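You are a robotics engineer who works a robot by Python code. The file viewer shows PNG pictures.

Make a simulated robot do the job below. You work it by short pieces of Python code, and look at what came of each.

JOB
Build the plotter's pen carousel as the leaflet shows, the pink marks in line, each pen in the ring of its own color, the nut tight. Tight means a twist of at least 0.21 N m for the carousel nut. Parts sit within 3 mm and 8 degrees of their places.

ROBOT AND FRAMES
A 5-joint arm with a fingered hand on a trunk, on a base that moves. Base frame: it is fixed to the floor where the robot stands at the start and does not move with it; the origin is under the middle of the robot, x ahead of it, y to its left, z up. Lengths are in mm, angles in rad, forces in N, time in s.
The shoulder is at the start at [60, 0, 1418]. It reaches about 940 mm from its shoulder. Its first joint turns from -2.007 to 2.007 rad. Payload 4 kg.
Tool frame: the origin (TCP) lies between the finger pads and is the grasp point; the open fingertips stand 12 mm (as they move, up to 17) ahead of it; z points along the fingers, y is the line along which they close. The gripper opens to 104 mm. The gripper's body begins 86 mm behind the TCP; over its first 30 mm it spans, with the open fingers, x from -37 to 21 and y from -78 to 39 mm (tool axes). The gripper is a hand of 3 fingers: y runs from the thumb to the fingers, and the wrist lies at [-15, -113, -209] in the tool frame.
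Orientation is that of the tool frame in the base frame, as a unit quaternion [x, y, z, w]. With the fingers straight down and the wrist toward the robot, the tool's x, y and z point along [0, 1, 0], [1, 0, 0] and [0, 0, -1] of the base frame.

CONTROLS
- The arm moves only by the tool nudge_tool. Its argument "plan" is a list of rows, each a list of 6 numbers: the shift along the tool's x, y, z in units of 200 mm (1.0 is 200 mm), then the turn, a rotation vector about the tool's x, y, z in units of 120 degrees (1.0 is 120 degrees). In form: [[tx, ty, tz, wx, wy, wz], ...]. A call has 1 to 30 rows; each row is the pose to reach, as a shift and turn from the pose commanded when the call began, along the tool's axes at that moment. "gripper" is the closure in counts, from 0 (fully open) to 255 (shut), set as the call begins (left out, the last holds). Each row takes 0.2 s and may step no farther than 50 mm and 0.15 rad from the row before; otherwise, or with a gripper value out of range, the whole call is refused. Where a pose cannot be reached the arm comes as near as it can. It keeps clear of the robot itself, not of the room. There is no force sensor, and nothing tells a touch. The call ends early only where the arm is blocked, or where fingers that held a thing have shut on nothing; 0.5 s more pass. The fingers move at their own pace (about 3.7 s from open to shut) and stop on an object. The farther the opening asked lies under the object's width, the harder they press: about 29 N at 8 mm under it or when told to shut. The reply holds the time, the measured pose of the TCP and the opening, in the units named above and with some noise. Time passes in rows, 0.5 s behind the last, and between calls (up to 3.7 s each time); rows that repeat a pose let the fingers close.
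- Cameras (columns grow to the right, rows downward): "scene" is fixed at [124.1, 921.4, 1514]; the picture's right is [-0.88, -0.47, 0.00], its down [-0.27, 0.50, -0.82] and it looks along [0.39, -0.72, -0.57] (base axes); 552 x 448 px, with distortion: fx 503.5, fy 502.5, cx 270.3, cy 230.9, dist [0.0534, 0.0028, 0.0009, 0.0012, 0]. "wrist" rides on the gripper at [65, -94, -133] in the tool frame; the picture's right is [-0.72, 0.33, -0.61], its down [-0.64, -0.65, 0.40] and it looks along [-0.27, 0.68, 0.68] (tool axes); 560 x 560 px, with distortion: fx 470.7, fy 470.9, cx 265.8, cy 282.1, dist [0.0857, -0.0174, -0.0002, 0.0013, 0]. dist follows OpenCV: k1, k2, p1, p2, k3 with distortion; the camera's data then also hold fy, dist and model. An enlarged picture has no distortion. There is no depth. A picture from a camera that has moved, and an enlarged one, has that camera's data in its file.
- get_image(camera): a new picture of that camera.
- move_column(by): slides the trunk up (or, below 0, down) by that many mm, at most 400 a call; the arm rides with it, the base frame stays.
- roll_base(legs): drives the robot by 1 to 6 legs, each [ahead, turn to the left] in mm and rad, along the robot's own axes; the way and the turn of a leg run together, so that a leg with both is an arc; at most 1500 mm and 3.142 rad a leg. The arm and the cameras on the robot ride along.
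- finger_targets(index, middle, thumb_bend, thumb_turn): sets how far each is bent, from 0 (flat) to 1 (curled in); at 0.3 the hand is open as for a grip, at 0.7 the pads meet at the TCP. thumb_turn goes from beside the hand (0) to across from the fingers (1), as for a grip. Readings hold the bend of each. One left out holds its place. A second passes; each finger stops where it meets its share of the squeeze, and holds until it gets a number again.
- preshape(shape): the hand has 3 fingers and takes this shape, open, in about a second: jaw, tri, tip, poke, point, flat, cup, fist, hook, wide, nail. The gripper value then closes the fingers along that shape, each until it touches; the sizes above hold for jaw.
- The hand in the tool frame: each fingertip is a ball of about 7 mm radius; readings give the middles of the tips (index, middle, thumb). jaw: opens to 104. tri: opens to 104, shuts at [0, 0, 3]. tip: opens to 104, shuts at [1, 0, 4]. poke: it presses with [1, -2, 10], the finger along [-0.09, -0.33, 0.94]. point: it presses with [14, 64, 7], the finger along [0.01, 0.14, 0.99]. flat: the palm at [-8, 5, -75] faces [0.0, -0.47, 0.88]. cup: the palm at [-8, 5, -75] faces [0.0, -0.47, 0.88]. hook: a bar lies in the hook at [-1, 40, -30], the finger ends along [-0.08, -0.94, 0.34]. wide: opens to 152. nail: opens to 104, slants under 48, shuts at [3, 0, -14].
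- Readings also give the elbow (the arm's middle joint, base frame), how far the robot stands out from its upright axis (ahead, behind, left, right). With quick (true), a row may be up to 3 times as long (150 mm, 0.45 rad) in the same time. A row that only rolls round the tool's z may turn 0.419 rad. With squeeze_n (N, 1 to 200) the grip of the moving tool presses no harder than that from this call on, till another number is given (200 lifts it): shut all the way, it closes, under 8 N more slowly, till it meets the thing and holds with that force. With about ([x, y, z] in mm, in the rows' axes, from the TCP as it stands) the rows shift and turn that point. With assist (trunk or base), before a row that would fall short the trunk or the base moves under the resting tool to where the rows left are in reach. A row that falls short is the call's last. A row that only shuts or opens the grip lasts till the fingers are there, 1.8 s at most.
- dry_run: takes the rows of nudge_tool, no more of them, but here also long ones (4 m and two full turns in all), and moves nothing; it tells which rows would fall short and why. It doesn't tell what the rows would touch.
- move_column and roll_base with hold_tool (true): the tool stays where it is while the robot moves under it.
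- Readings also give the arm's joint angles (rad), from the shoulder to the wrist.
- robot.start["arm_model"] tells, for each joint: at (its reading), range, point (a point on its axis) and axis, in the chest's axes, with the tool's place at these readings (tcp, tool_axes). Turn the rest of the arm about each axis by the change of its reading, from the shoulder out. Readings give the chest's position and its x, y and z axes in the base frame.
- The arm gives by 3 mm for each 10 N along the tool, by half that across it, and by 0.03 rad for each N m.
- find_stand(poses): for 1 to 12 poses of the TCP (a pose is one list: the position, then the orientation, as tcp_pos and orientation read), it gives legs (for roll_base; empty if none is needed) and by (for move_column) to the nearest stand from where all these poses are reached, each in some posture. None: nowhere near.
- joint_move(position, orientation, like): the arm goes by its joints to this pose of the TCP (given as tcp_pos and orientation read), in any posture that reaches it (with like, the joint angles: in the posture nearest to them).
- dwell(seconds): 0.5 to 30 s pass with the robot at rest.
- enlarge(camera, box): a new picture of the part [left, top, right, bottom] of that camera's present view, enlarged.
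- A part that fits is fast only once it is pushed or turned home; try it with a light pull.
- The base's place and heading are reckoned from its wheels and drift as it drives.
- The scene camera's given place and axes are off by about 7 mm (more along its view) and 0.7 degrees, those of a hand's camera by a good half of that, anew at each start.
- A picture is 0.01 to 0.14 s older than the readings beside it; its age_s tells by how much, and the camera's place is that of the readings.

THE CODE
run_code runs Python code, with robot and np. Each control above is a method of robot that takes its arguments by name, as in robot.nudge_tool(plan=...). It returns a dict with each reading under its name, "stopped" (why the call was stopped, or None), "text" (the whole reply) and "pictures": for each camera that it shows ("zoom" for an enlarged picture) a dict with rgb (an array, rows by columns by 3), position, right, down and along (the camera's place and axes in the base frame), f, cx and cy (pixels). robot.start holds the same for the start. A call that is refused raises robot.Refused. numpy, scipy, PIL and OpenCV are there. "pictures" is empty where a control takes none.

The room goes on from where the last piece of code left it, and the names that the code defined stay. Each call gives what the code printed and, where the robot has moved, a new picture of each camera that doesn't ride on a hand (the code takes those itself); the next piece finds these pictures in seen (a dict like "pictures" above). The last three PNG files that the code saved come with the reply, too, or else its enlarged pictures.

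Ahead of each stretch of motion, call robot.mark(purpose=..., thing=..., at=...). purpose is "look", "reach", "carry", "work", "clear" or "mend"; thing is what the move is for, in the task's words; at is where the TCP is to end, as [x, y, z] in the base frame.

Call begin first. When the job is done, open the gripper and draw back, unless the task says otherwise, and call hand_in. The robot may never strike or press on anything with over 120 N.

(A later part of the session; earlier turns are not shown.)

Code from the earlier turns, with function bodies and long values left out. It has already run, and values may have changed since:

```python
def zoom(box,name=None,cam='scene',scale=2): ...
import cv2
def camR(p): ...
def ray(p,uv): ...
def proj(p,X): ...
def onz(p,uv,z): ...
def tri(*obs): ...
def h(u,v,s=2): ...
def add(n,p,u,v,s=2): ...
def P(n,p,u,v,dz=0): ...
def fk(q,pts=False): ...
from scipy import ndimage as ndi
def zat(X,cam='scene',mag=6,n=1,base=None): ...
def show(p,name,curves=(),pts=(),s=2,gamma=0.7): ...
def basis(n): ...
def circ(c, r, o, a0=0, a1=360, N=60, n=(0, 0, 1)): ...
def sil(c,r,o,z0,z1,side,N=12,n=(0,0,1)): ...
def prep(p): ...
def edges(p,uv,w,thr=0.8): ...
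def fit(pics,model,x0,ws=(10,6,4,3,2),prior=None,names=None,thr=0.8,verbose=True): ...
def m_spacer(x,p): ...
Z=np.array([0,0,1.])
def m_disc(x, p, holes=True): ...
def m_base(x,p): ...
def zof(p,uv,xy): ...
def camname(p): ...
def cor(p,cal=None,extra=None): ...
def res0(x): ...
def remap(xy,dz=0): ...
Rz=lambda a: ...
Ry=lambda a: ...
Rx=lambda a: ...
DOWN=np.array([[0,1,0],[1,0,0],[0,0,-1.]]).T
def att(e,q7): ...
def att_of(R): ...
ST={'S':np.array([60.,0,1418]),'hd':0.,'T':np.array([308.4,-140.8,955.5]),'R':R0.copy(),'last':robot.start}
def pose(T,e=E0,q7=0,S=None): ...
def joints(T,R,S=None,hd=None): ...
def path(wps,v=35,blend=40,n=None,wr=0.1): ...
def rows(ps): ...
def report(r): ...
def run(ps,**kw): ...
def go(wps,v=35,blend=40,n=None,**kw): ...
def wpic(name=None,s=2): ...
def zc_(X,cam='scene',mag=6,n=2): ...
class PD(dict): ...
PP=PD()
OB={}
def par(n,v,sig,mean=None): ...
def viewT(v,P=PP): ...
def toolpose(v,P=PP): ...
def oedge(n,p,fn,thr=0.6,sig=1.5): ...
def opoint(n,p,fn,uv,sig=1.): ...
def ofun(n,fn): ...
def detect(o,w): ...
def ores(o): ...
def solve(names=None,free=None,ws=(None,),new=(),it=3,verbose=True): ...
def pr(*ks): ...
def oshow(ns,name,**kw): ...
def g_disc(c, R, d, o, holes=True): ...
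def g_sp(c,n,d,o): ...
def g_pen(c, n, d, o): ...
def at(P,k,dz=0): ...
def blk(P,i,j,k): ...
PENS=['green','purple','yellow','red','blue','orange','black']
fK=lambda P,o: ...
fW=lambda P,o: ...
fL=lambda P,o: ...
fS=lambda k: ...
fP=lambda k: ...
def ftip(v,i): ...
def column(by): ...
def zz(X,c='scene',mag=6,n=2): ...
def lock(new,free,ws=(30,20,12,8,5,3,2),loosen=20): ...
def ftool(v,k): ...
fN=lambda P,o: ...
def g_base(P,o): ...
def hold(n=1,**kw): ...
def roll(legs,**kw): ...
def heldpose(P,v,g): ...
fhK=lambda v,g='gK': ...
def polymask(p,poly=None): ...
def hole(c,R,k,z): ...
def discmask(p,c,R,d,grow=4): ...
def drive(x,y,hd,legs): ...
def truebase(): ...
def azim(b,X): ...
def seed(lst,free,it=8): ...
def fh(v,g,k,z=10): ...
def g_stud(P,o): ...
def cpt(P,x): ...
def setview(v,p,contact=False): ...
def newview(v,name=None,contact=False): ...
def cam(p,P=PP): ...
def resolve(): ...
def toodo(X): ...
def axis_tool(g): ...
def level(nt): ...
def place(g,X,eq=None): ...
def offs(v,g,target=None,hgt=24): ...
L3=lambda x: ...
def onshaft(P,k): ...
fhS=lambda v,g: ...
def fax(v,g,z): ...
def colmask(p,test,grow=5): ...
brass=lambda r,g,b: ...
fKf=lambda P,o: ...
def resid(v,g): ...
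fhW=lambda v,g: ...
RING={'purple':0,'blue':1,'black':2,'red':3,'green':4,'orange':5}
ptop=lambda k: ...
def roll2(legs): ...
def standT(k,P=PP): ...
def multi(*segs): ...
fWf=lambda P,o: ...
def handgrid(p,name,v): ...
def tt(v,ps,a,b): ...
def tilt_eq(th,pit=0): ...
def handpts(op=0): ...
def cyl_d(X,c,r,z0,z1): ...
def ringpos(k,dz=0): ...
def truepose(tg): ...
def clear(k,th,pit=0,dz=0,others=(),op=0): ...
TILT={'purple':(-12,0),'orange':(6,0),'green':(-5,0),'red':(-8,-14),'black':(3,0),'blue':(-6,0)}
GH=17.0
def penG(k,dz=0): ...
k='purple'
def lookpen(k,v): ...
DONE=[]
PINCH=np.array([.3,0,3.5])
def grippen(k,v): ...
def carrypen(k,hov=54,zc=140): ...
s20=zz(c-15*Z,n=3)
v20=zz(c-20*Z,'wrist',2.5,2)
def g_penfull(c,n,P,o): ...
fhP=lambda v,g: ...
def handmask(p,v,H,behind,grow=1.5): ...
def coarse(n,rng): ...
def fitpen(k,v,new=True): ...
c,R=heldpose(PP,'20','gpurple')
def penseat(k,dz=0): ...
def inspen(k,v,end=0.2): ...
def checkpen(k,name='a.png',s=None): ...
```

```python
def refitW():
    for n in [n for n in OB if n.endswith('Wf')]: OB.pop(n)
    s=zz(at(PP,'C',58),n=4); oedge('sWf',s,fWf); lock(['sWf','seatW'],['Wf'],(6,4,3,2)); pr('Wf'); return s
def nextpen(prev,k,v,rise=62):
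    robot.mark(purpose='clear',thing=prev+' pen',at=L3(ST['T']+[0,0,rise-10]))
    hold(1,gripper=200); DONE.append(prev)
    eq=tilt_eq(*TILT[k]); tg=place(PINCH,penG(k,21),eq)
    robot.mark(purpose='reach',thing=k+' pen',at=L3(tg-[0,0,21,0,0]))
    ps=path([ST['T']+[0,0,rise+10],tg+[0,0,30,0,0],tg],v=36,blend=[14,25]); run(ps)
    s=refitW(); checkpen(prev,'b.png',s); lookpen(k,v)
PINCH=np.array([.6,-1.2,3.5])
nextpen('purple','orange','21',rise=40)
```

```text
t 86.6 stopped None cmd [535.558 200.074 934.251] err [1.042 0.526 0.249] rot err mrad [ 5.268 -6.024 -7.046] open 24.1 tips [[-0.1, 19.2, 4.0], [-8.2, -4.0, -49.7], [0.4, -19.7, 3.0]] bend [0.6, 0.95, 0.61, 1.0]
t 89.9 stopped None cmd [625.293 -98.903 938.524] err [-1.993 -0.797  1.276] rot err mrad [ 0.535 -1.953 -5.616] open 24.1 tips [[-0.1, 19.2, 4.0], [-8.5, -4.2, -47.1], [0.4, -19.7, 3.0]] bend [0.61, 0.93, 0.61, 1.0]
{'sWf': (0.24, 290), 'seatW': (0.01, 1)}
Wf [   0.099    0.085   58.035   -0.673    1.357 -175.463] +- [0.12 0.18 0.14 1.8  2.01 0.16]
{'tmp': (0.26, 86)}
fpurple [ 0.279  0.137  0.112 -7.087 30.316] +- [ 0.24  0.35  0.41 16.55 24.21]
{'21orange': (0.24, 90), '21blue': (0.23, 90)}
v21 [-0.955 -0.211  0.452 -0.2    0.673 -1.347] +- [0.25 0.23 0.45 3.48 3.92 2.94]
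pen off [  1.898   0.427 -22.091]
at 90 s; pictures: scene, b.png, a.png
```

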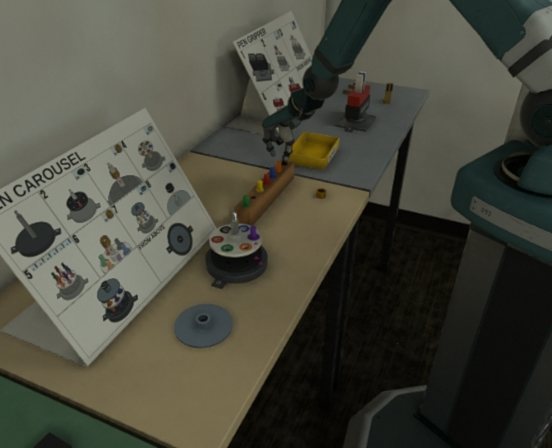

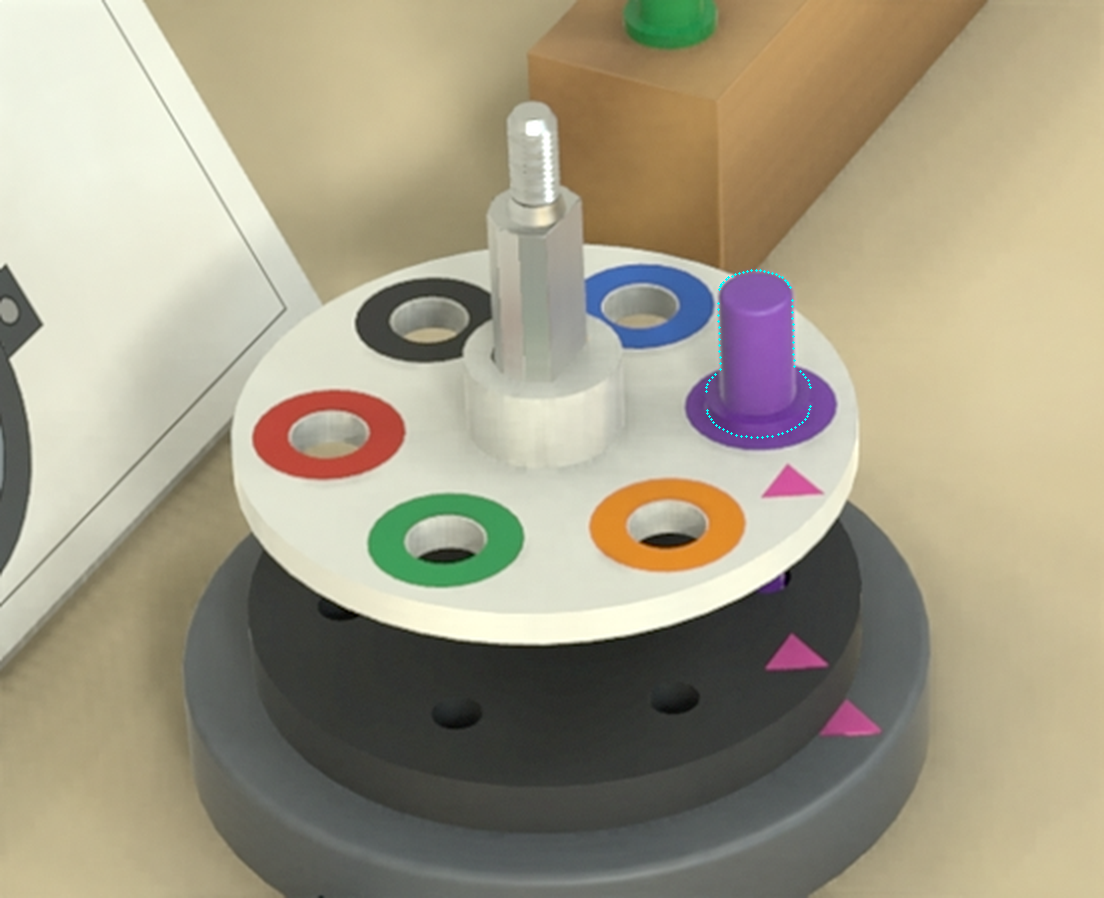

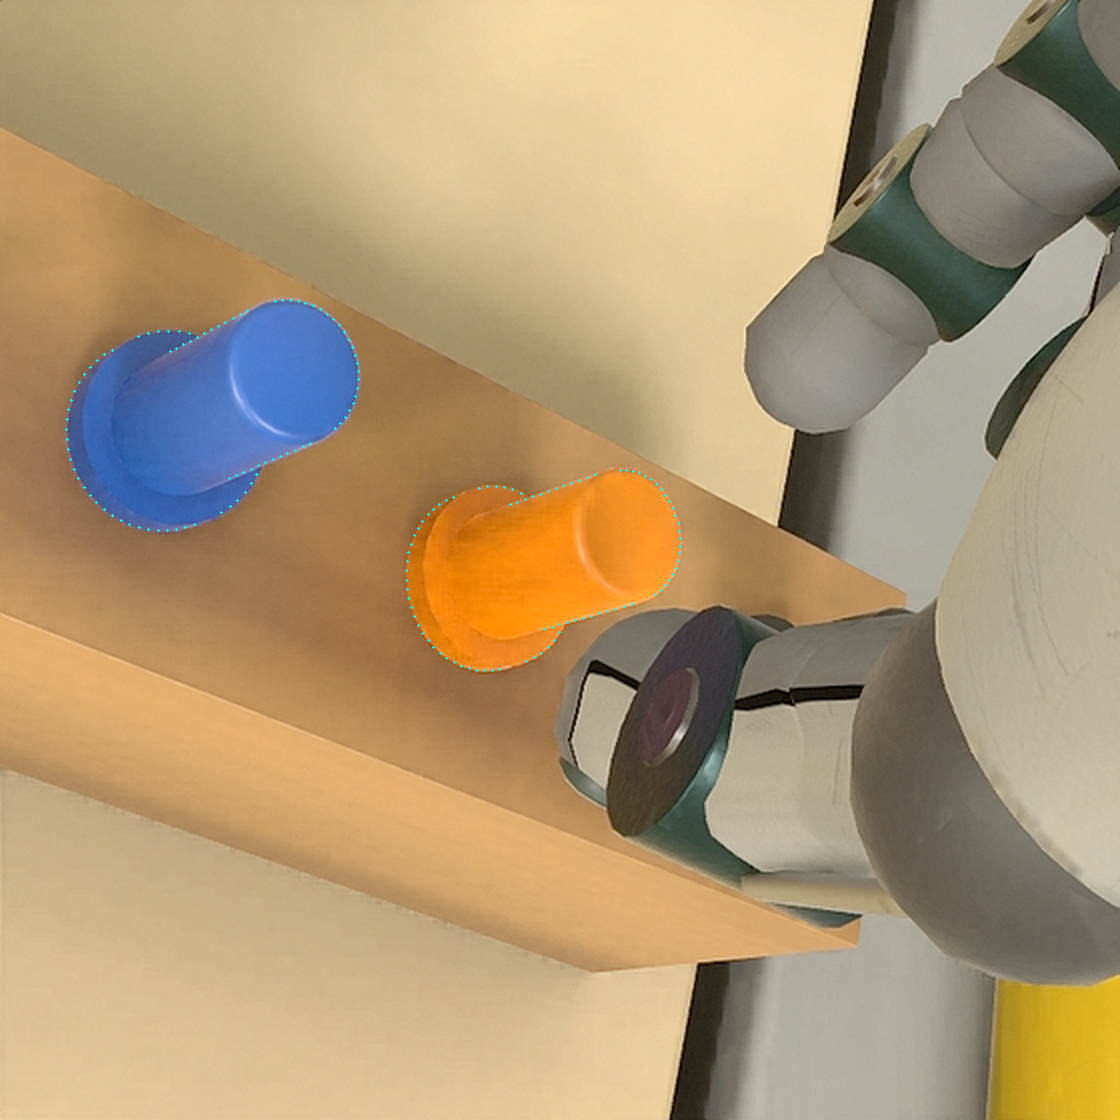

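```python
def pathclear(ps,k=None,op=0,H=None,skip=()):
    H=handpts(op) if H is None else H
    if k:
        g=PP['g'+k]; nt=axis_tool('g'+k); H=np.r_[H,[np.r_[g[:3]+nt*z,r] for z,r in [(-43,1),(-37,3.5),(-28,6),(-20,6),(-10,6),(1,8.7)]]]
    Rs,ts=standT(ST['stand']); c=at(PP,'C'); out={}
    obs={'shaft':(c,8,0,107),'stud':(c,4,0,126)}
    for o in PENS:
        if o!=k and o not in skip: obs[o]=(ringpos(o),6.2,0,24) if o in DONE else (at(PP,'p'+o,47),6.2,0,24)
    seq=[(ST['T'],ST['R'])]+list(ps)
    for (T0_,R0_),(T1_,R1_) in zip(seq,seq[1:]):
        for t in (.25,.5,.75,1):
            X=((1-t)*(T0_+H[:,:3]@R0_.T)+t*(T1_+H[:,:3]@R1_.T))@Rs.T+ts
            for n,a in obs.items(): out[n]=min(out.get(n,999),(cyl_d(X,*a)-H[:,3]).min())
    print({n:round(float(v),1) for n,v in out.items() if v<20}); return min(out.values())
def grippen(k,v):
    eq=tilt_eq(*TILT[k]); dl=resid(v,PINCH); tg=place(PINCH,penG(k)-dl,eq)
    go([tg],v=16); hold(1,gripper=255,squeeze_n=8)
    A=att(*eq); nt=A.T@Z; m=DOWN@nt; ax=np.cross(Z,m); rv=ax/(np.linalg.norm(ax)+1e-12)*np.arccos(m[2])
    par('g'+k,np.r_[np.array([1,-1.8,3.8])-GH*nt,1000*rv[:2],0],[2,2,1.5,80,80,.01])
def carrypen(k,hov=54,zc=140,via=()):
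    robot.mark(purpose='carry',thing=k+' pen',at=L3(place('g'+k,ringpos(k))))
    tg=place('g'+k,ringpos(k,hov)); up=zc-47
    ps=path([ST['T']+[0,0,up+8],*via,tg+[0,0,zc-64-hov+8,0,0],tg],v=36,blend=[25]+[20]*len(via)+[18])
    assert pathclear(ps,k)>5; run(ps)
grippen('orange','21'); carrypen('orange',zc=142); fitpen('orange','22')
```

```text
t 91.0 stopped None cmd [627.2   -98.514 916.434] err [-1.9   -1.586  2.566] rot err mrad [ 0.537 -1.953 -7.38 ] open 24.1 tips [[-0.1, 19.2, 4.0], [-8.5, -4.2, -47.1], [0.4, -19.7, 3.0]] bend [0.61, 0.93, 0.61, 1.0]
t 92.5 stopped None cmd [627.2   -98.514 916.434] err [-1.9   -1.486  2.566] rot err mrad [-1.021 -3.203 -7.298] open 9.9 tips [[2.0, 10.1, 4.5], [-9.0, -3.0, -53.4], [0.1, -12.9, 1.7]] bend [0.68, 0.96, 0.65, 1.0]
{'shaft': 15.5, 'stud': 16.5, 'purple': 17.3}
t 96.2 stopped None cmd [532.977 238.488 988.93 ] err [-0.677  0.512  0.17 ] rot err mrad [-0.88   0.251 -1.769] open 9.9 tips [[0.6, 9.7, 3.5], [-7.8, -2.2, -58.7], [0.1, -12.9, 1.7]] bend [0.68, 1.0, 0.65, 1.0]
{'22Wf': (0.25, 205)}
seed [-0.294  0.618 -1.623  0.056]
{'22': (0.25, 83), 's22': (0.48, 112)}
gorange [  3.136  -1.949  20.276 103.576  27.719   0.   ] +- [0.08 0.07 0.16 5.13 3.58 0.01]
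v22 [-0.578  0.221 -0.115 -0.216  0.804  0.117] +- 0
collar off [-0.62   0.557 54.715] tip off [-1.678 -0.018 12.732] axis [0.025 0.014 1.   ]
at 96 s; pictures: scene, a.png, b.png
```

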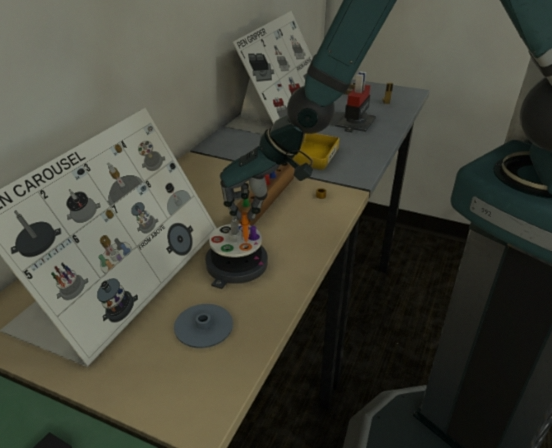

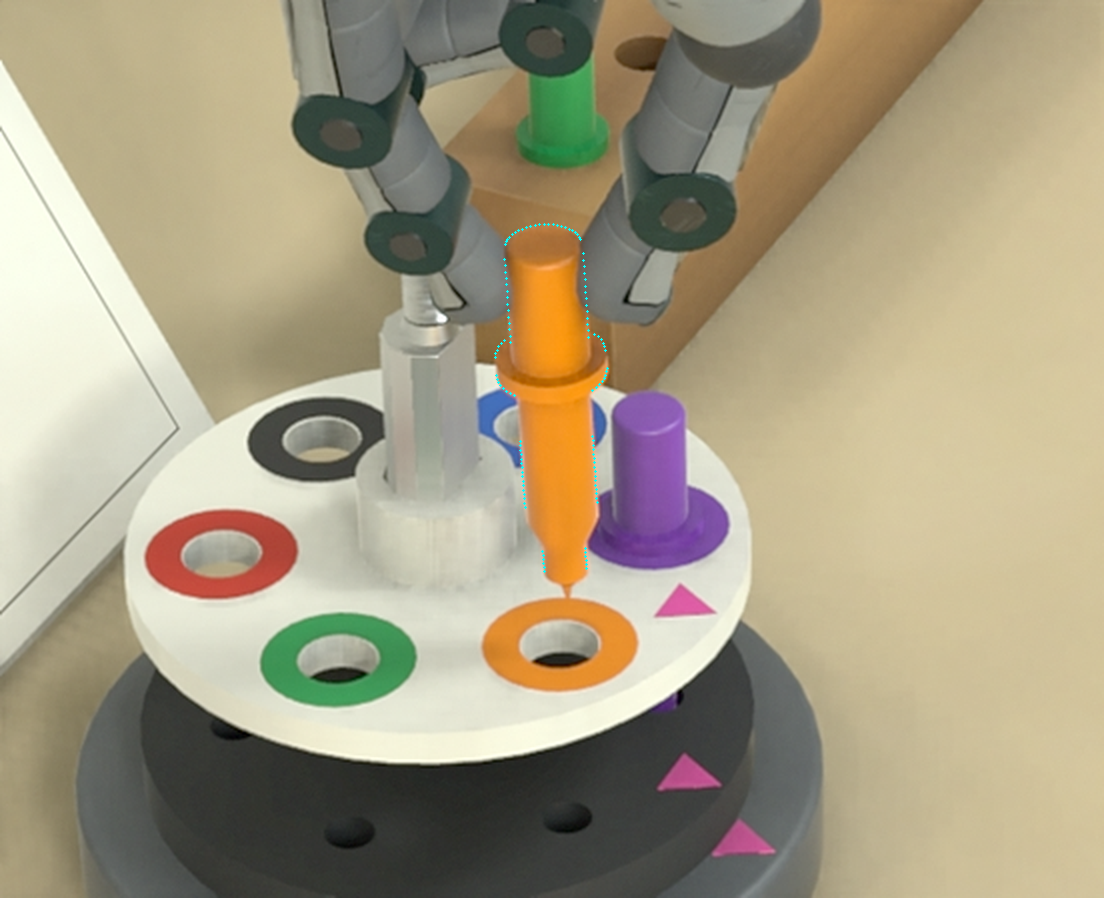

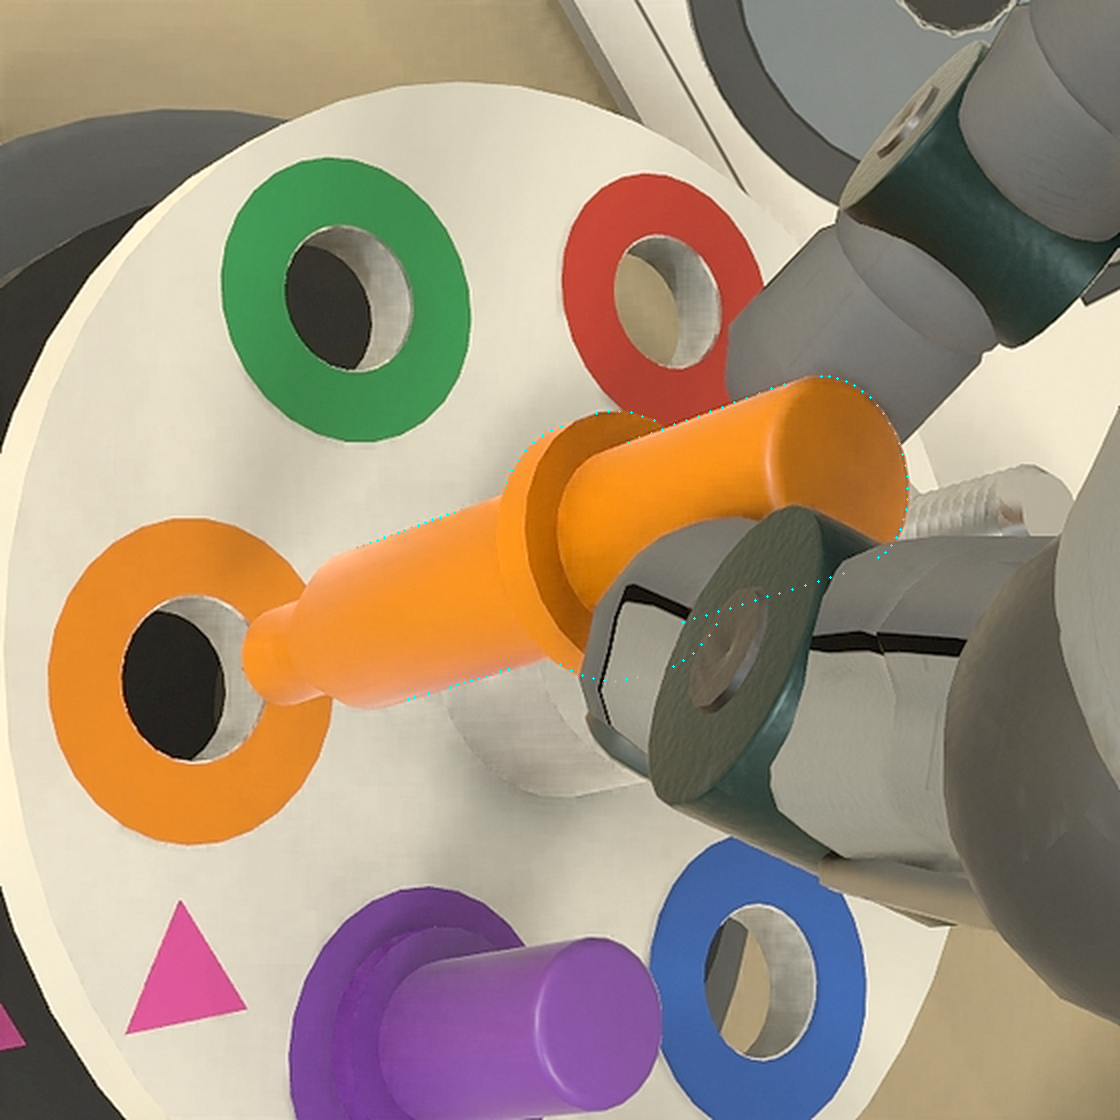

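```python
def inspen(k,v,end=0.3,bias=(-.4,-.3,0)):
    g='g'+k; lock([v,'s'+v,v+'Wf'],[g,'v'+v],(3,2),2); dl=resid(v,g); a=place(g,penseat(k,47)-dl); c=place(g,penseat(k,end)-dl+bias)
    ps=path([a,c],v=11,blend=2); assert pathclear(ps,k)>0; run(ps)
inspen('orange','22'); checkpen('orange')
```

```text
{'22': (0.25, 83), 's22': (0.5, 112), '22Wf': (0.25, 205)}
{'shaft': 7.6, 'stud': 7.8, 'purple': 17.9}
t 97.9 stopped None cmd [532.686 237.277 934.579] err [0.514 0.023 1.221] rot err mrad [ 3.583 -5.299 -5.173] open 9.9 tips [[0.6, 9.7, 3.5], [-7.8, -2.2, -58.7], [1.1, -11.6, 2.1]] bend [0.68, 1.0, 0.65, 1.0]
{'tmp': (0.24, 85)}
forange [ 0.092  0.043  0.919 -9.863 11.581] +- [ 0.23  0.35  0.37 14.34 19.06]
at 98 s; pictures: scene, a.png
```

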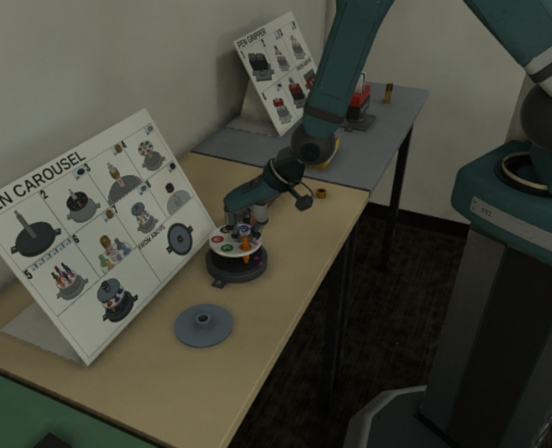

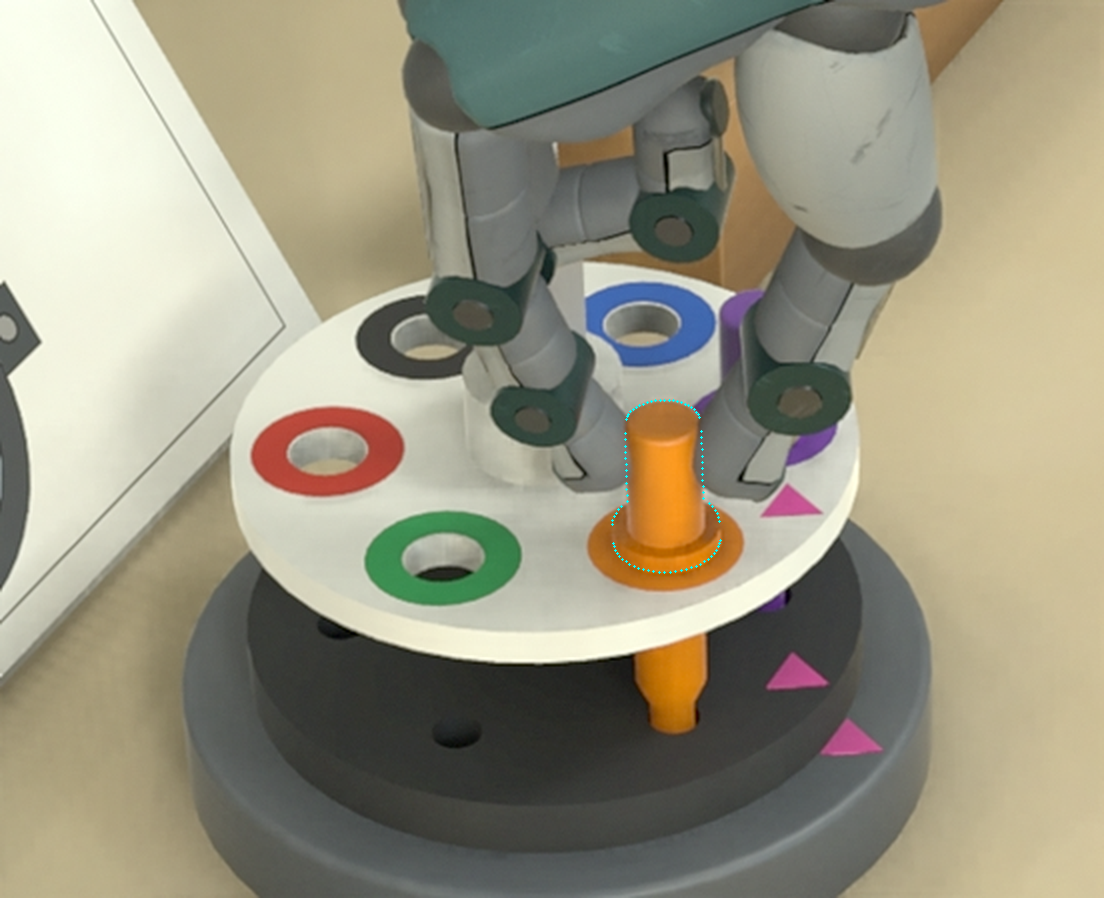

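```python
def nextpen(prev,k,v,rise=62,grip=200):
    robot.mark(purpose='clear',thing=prev+' pen',at=L3(ST['T']+[0,0,rise-10]))
    eq=tilt_eq(*TILT[k]); tg=place(PINCH,penG(k,21),eq)
    if prev not in DONE: DONE.append(prev)
    ps=path([ST['T']+[0,0,rise+10],tg+[0,0,45,0,0],tg],v=34,blend=[14,25]); assert pathclear(ps,op=5,skip=[prev])>0
    hold(1,gripper=grip)
    robot.mark(purpose='reach',thing=k+' pen',at=L3(tg-[0,0,21,0,0]))
    run(ps,gripper=200)
    s=refitW(); checkpen(prev,'b.png',s); lookpen(k,v)
nextpen('orange','green','23')
```

```text
{'shaft': 9.1, 'stud': 7.8, 'green': 10.4, 'purple': 18.3}
t 99.2 stopped None cmd [532.686 237.277 934.579] err [0.514 0.023 1.621] rot err mrad [ 3.583 -5.299 -5.173] open 22.1 tips [[-0.3, 17.6, 4.3], [-8.5, -3.9, -48.1], [-0.1, -18.5, 3.3]] bend [0.6, 0.94, 0.61, 1.0]
t 102.0 stopped None cmd [618.976  80.495 938.415] err [ 1.824 -0.595  0.985] rot err mrad [ 1.794 -4.694 -5.509] open 22.1 tips [[-0.3, 17.6, 4.3], [-7.6, -4.7, -47.9], [1.2, -18.2, 3.2]] bend [0.6, 0.93, 0.61, 1.0]
{'sWf': (0.24, 289), 'seatW': (0.02, 1)}
Wf [   0.192    0.155   58.031   -0.367    1.346 -175.982] +- [0.12 0.18 0.14 1.8  2.01 0.16]
{'tmp': (0.25, 87)}
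forange [  0.016  -0.024   0.939 -27.269  30.298] +- [ 0.24  0.35  0.39 14.45 20.97]
{'23green': (0.25, 79)}
v23 [ 0.234 -0.341  0.284  0.011 -0.15   0.005] +- [0.44 0.37 0.86 4.27 4.23 4.5 ]
pen off [ -1.523   0.572 -21.582]
at 102 s; pictures: scene, b.png, a.png
```

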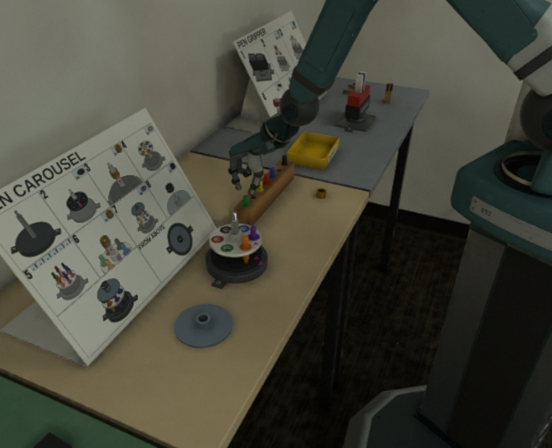

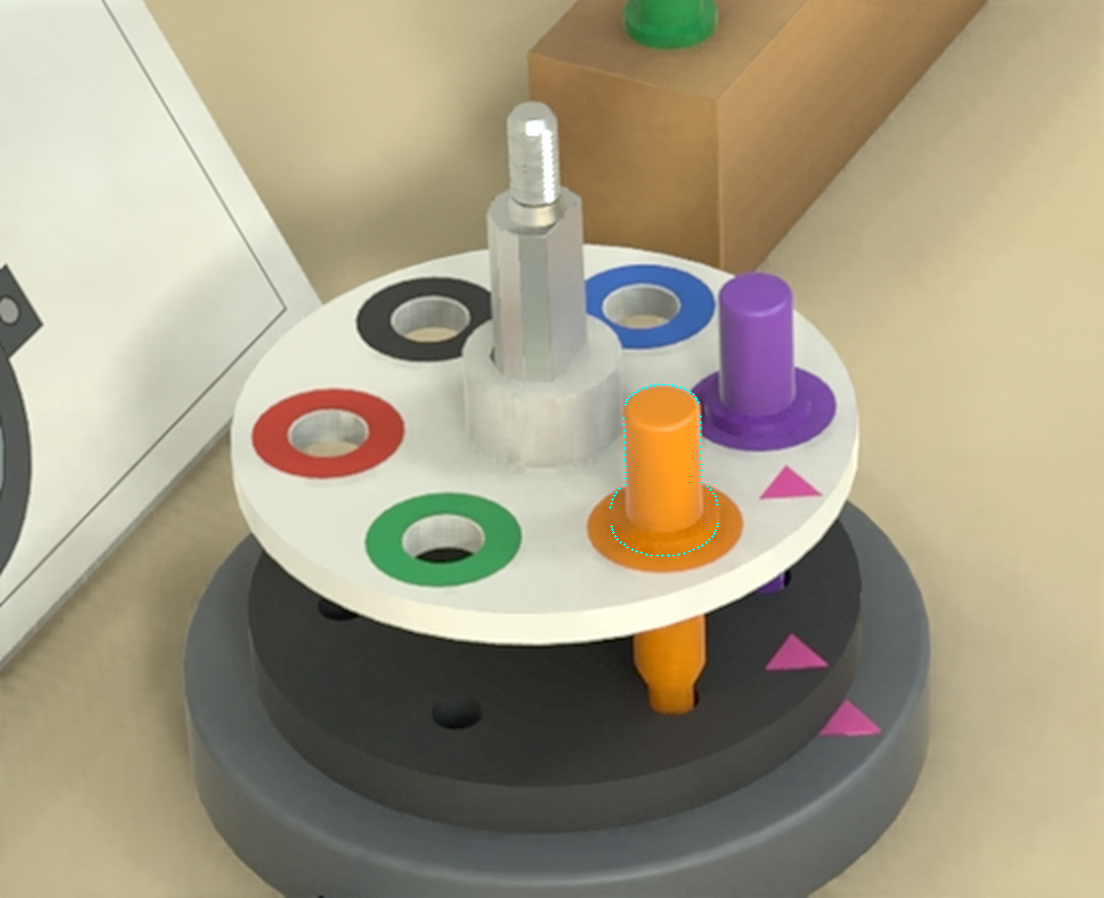

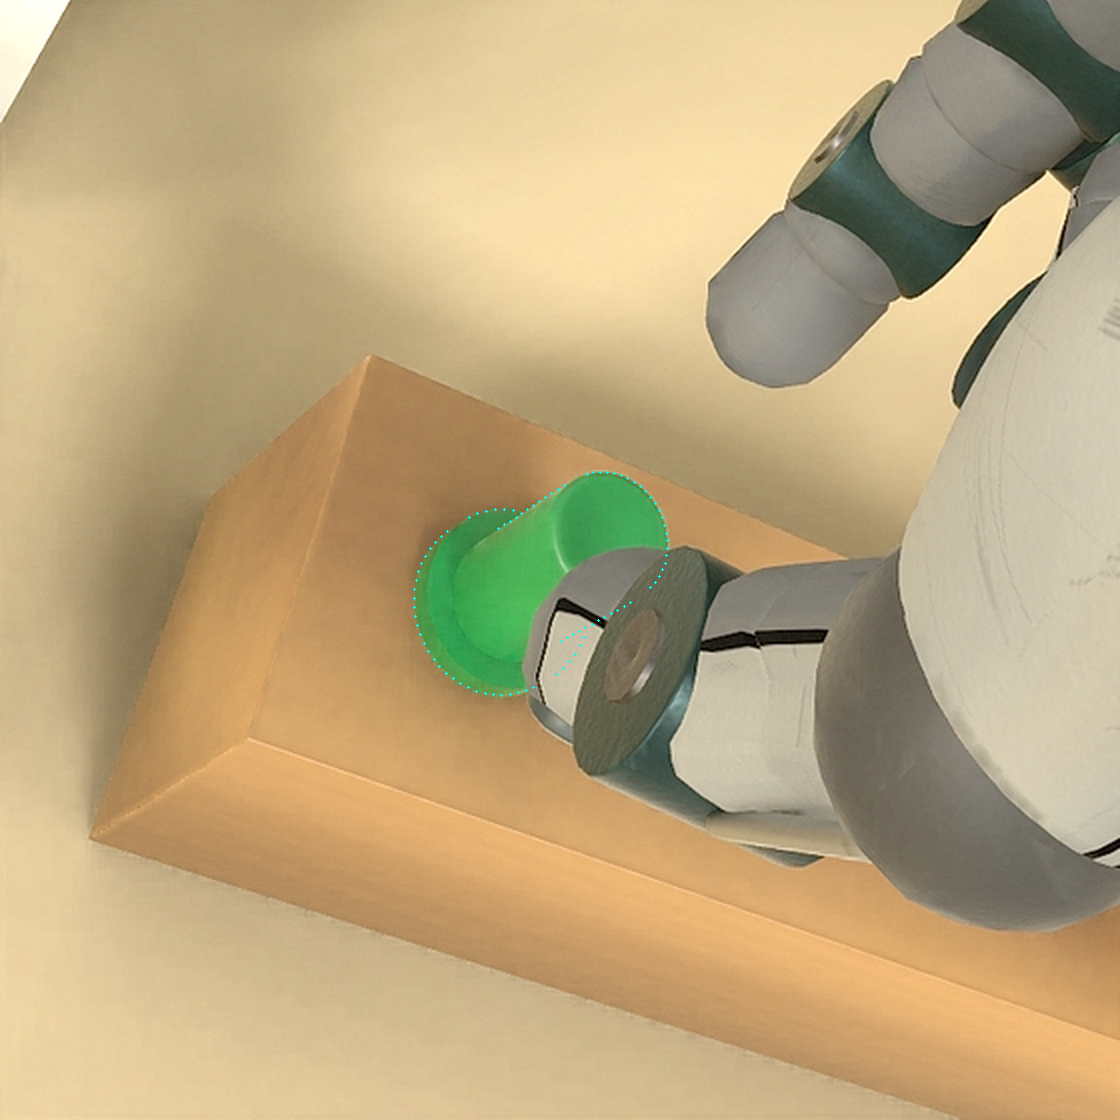

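```python
grippen('green','23'); carrypen('green',zc=130,via=[place('ggreen',[598,250,850+138])]); fitpen('green','24')
```

```text
t 103.1 stopped None cmd [617.467  81.099 916.833] err [ 1.733 -2.199  2.267] rot err mrad [ 1.797 -4.693 -6.432] open 22.1 tips [[-0.3, 17.6, 4.3], [-7.6, -4.7, -47.9], [1.2, -18.2, 3.2]] bend [0.6, 0.93, 0.61, 1.0]
t 104.6 stopped None cmd [617.467  81.099 916.833] err [ 1.933 -1.999  2.167] rot err mrad [ 1.797 -4.693 -6.432] open 7.4 tips [[0.7, 8.8, 4.2], [-7.8, -3.3, -53.1], [0.1, -13.0, 3.3]] bend [0.68, 0.97, 0.66, 1.0]
{'shaft': 12.8, 'stud': 16.5}
t 107.2 stopped None cmd [563.565 257.15  988.698] err [ 1.735 -1.55   0.102] rot err mrad [-1.802 -4.303 -1.873] open 7.3 tips [[0.7, 8.8, 4.2], [-8.5, -3.2, -57.7], [0.1, -13.0, 3.3]] bend [0.68, 1.0, 0.66, 1.0]
{'24Wf': (0.23, 181)}
seed [-0.096  0.051  0.07  -0.169]
{'24': (0.28, 80), 's24': (0.25, 106)}
ggreen [ -0.268  -1.708  20.273 -83.261  -4.451   0.   ] +- [0.11 0.09 0.16 5.68 4.7  0.01]
v24 [ 0.963 -0.001  0.836 -1.12  -0.76   0.935] +- 0
collar off [ 2.262 -0.681 55.366] tip off [ 2.547 -0.574 13.367] axis [-0.007 -0.003  1.   ]
at 107 s; pictures: scene, a.png, b.png
```

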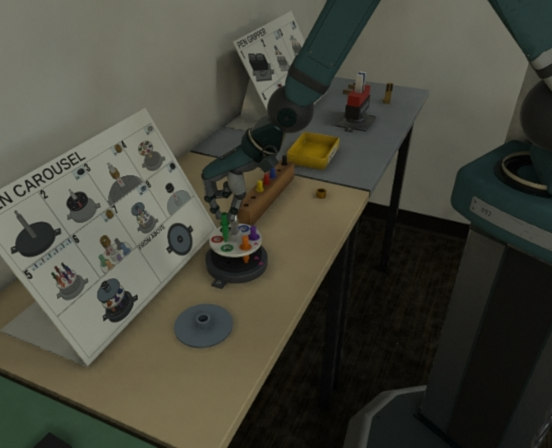

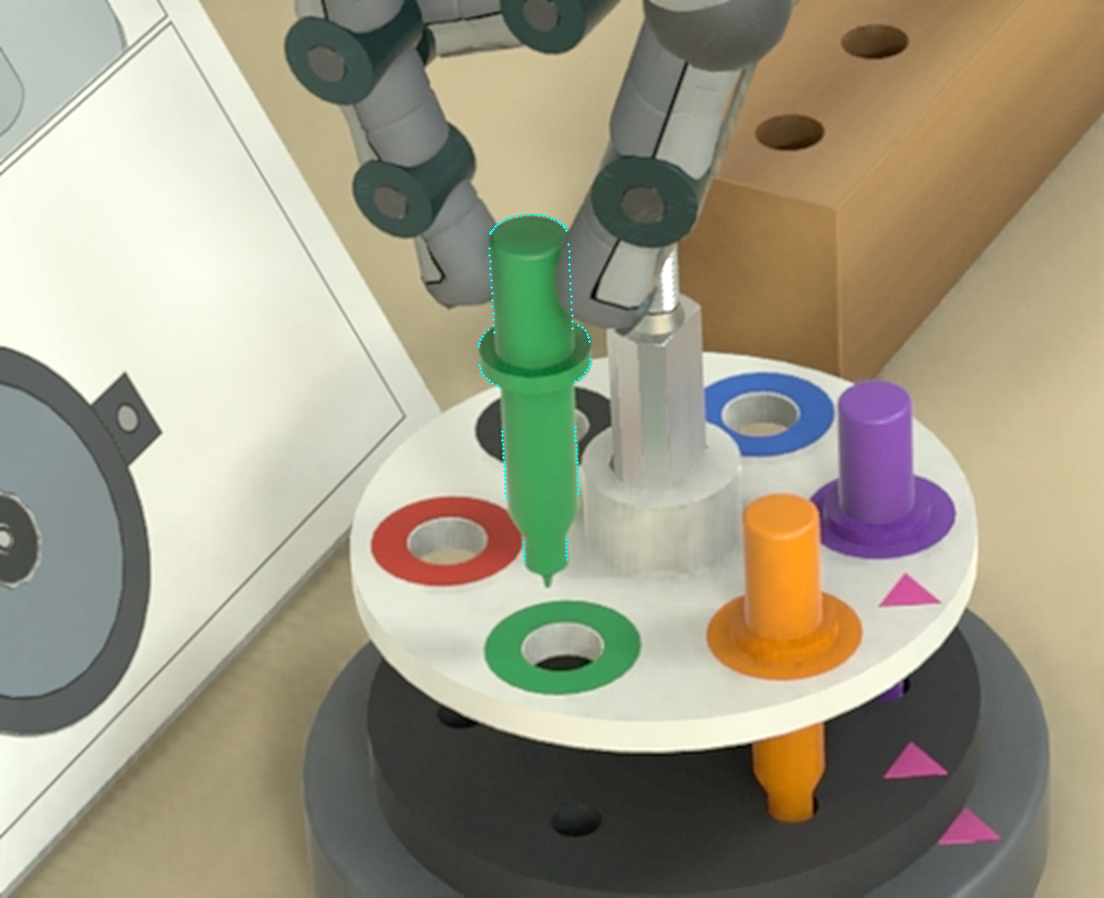

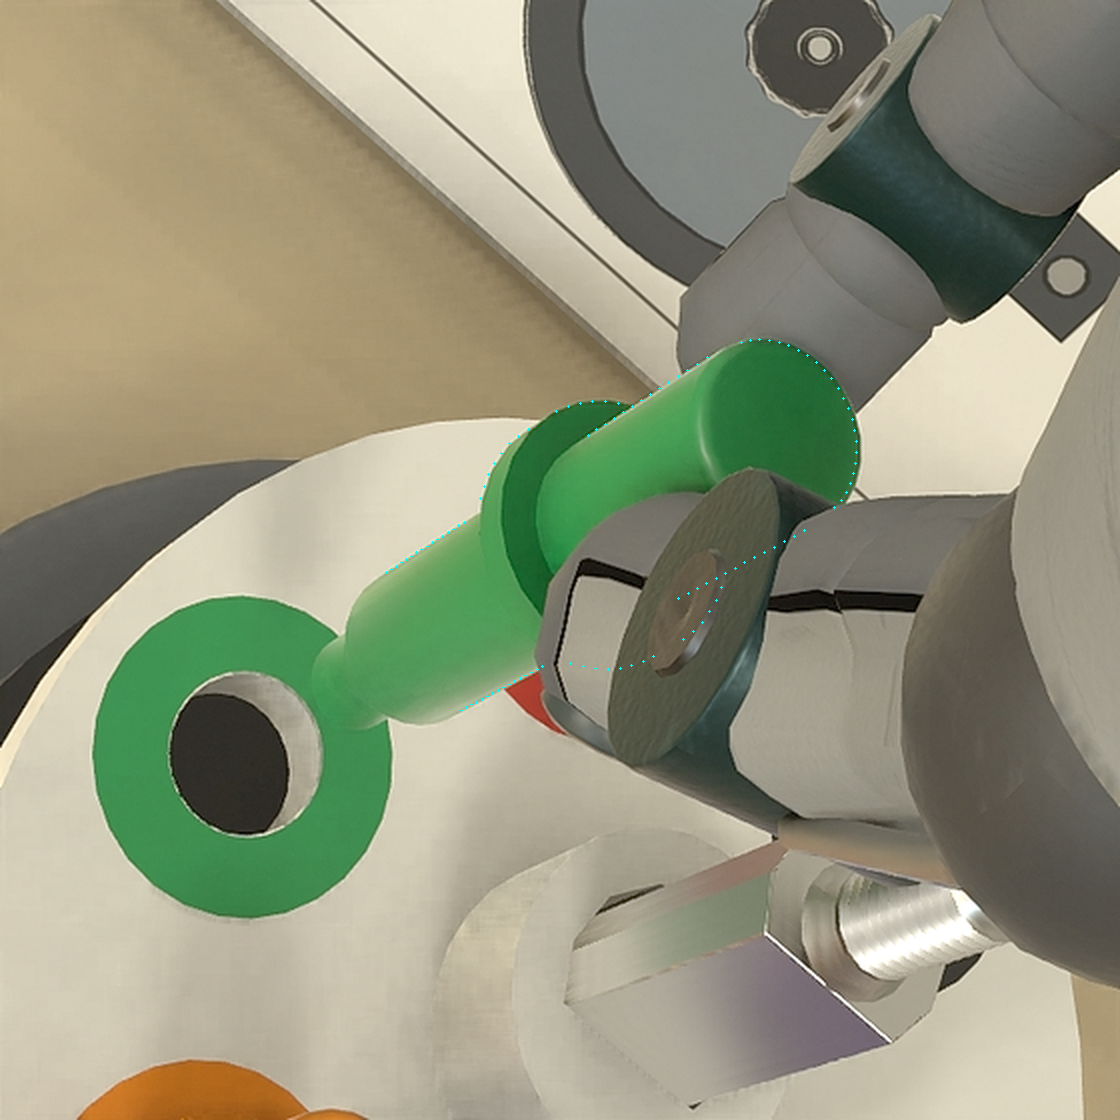

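```python
inspen('green','24',bias=(0,-.1,0)); checkpen('green'); W25=newview('25',contact=True); w=zz(ringpos('orange',5),'wrist',2.5,2); show(w,'b.png')
```

```text
{'24': (0.27, 80), 's24': (0.23, 106), '24Wf': (0.23, 179)}
{'shaft': 11.8, 'stud': 12.4, 'orange': 4.7}
t 109.1 stopped None cmd [561.211 257.764 933.701] err [ 1.589 -1.064  1.999] rot err mrad [ 3.81  -7.135 -3.659] open 5.6 tips [[0.9, 10.2, 4.0], [-7.9, -1.9, -59.3], [0.0, -12.0, 2.6]] bend [0.66, 1.0, 0.67, 1.0]
{'tmp': (0.26, 88)}
fgreen [-0.356 -0.26  -0.093 -5.114 15.902] +- [ 0.25  0.34  0.38 15.4  18.69]
at 109 s; pictures: scene, a.png, b.png
```

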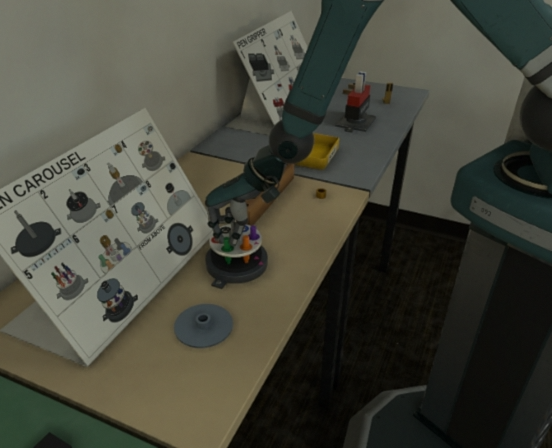

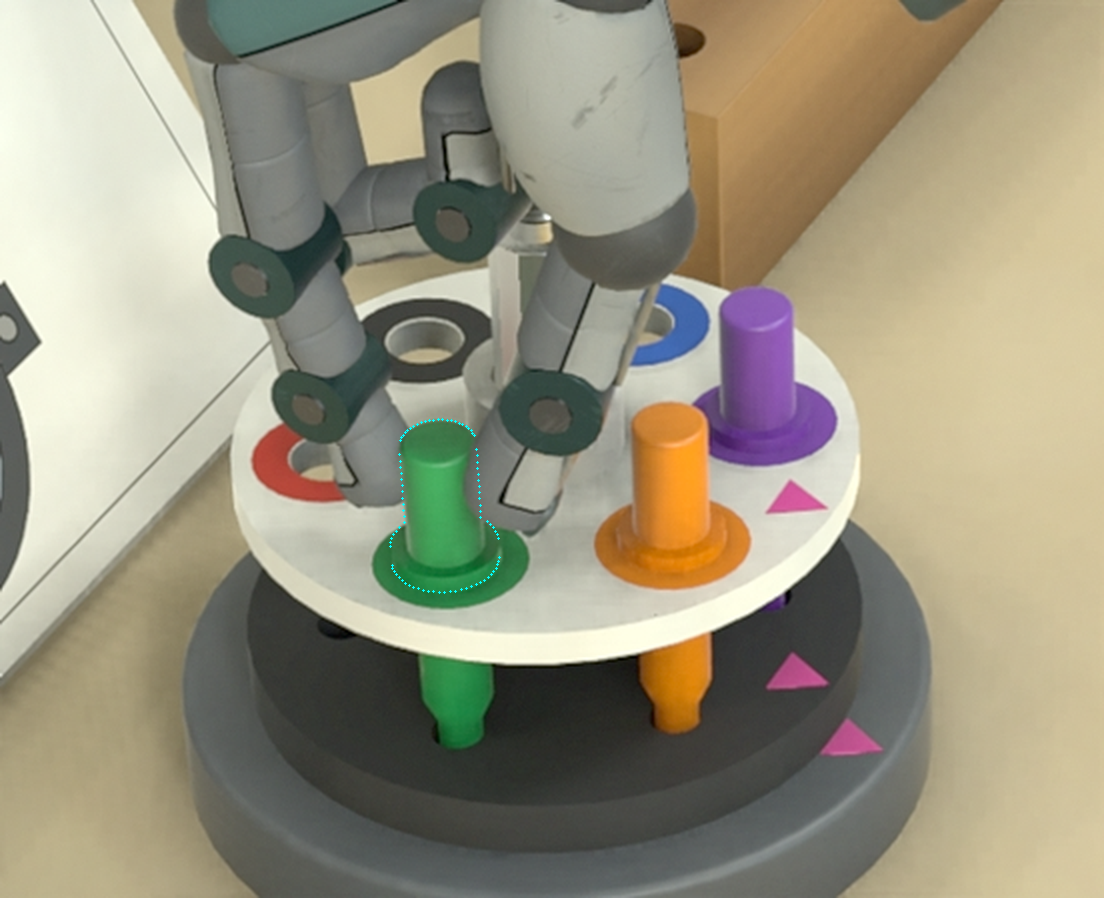

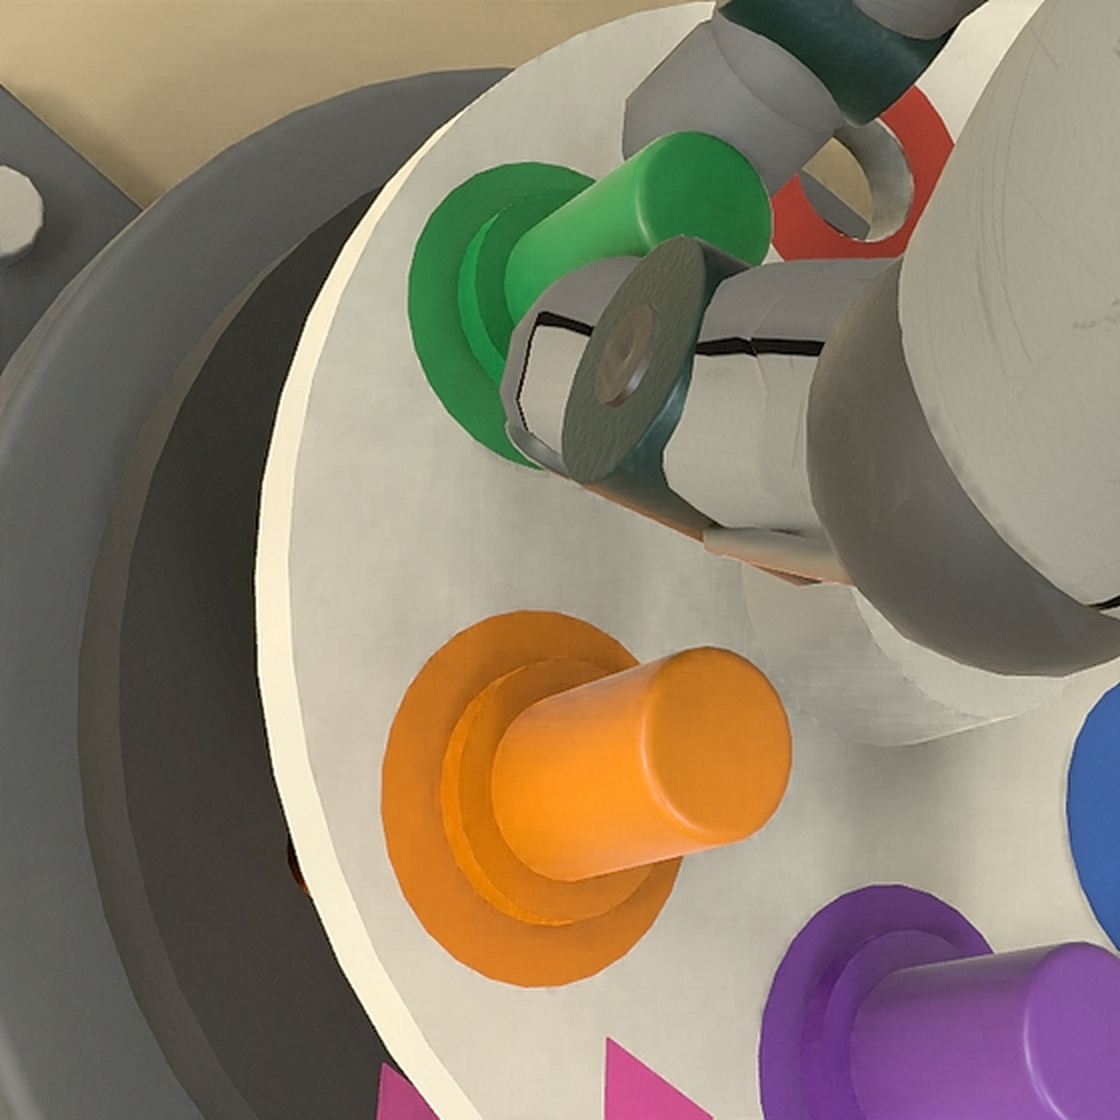

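```python
TILT['red']=(-8,-11); GH=16.5
def refitW():
    for n in [n for n in OB if n.endswith('Wf') or n.endswith('Kf')]: OB.pop(n)
    s=zz(at(PP,'C',58),n=5); oedge('sWf',s,fWf); lock(['sWf','seatW'],['Wf'],(6,4,3,2)); pr('Wf')
    oedge('sKf',s,fKf,.4); OB['sKf']['mask']=discmask(s,*onshaft(PP,'Wf'),PP['dW'])&~colmask(s,lambda r,g,b:np.maximum.reduce([r,g,b])>1.5*np.minimum.reduce([r,g,b]),3); lock(['sKf','seat'],['Kf'],(5,3,2)); pr('Kf'); return s
nextpen('green','red','26',grip=207)
```

```text
{'shaft': 12.7, 'stud': 12.6, 'red': 8.5, 'blue': 19.7, 'orange': 2.9}
t 110.4 stopped None cmd [561.211 257.764 933.701] err [ 1.289 -1.164  2.099] rot err mrad [ 3.81  -7.135 -3.659] open 20.9 tips [[-0.5, 17.2, 4.1], [-9.4, -4.4, -48.8], [-0.3, -17.8, 2.5]] bend [0.62, 0.94, 0.62, 1.0]
t 113.7 stopped None cmd [622.745 -28.168 937.573] err [-0.745 -2.432  1.227] rot err mrad [ 2.293 -1.084 -3.42 ] open 23.1 tips [[0.2, 18.1, 3.8], [-8.8, -4.2, -47.4], [-0.2, -20.3, 3.0]] bend [0.61, 0.93, 0.62, 1.0]
{'sWf': (0.25, 287), 'seatW': (0.15, 1)}
Wf [  -0.056    0.379   58.012   -0.641    1.383 -174.051] +- [0.12 0.18 0.14 1.79 1.98 0.15]
{'sKf': (0.0, 81), 'seat': (0.0, 1)}
Kf [  -0.045   -0.102   18.084    2.049    1.774 -175.826] +- [0.31 0.45 0.2  7.17 5.59 0.86]
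{'tmp': (0.25, 87)}
fgreen [  0.067   0.007   0.46  -10.135  34.704] +- [ 0.25  0.34  0.41 16.19 21.57]
{'26red': (0.31, 80), '26yellow': (0.29, 90)}
v26 [-0.6   -0.066  0.278 -0.847 -0.623 -1.047] +- [0.19 0.2  0.61 3.81 3.85 2.94]
pen off [  0.824   0.893 -21.919]
at 114 s; pictures: scene, b.png, a.png
```

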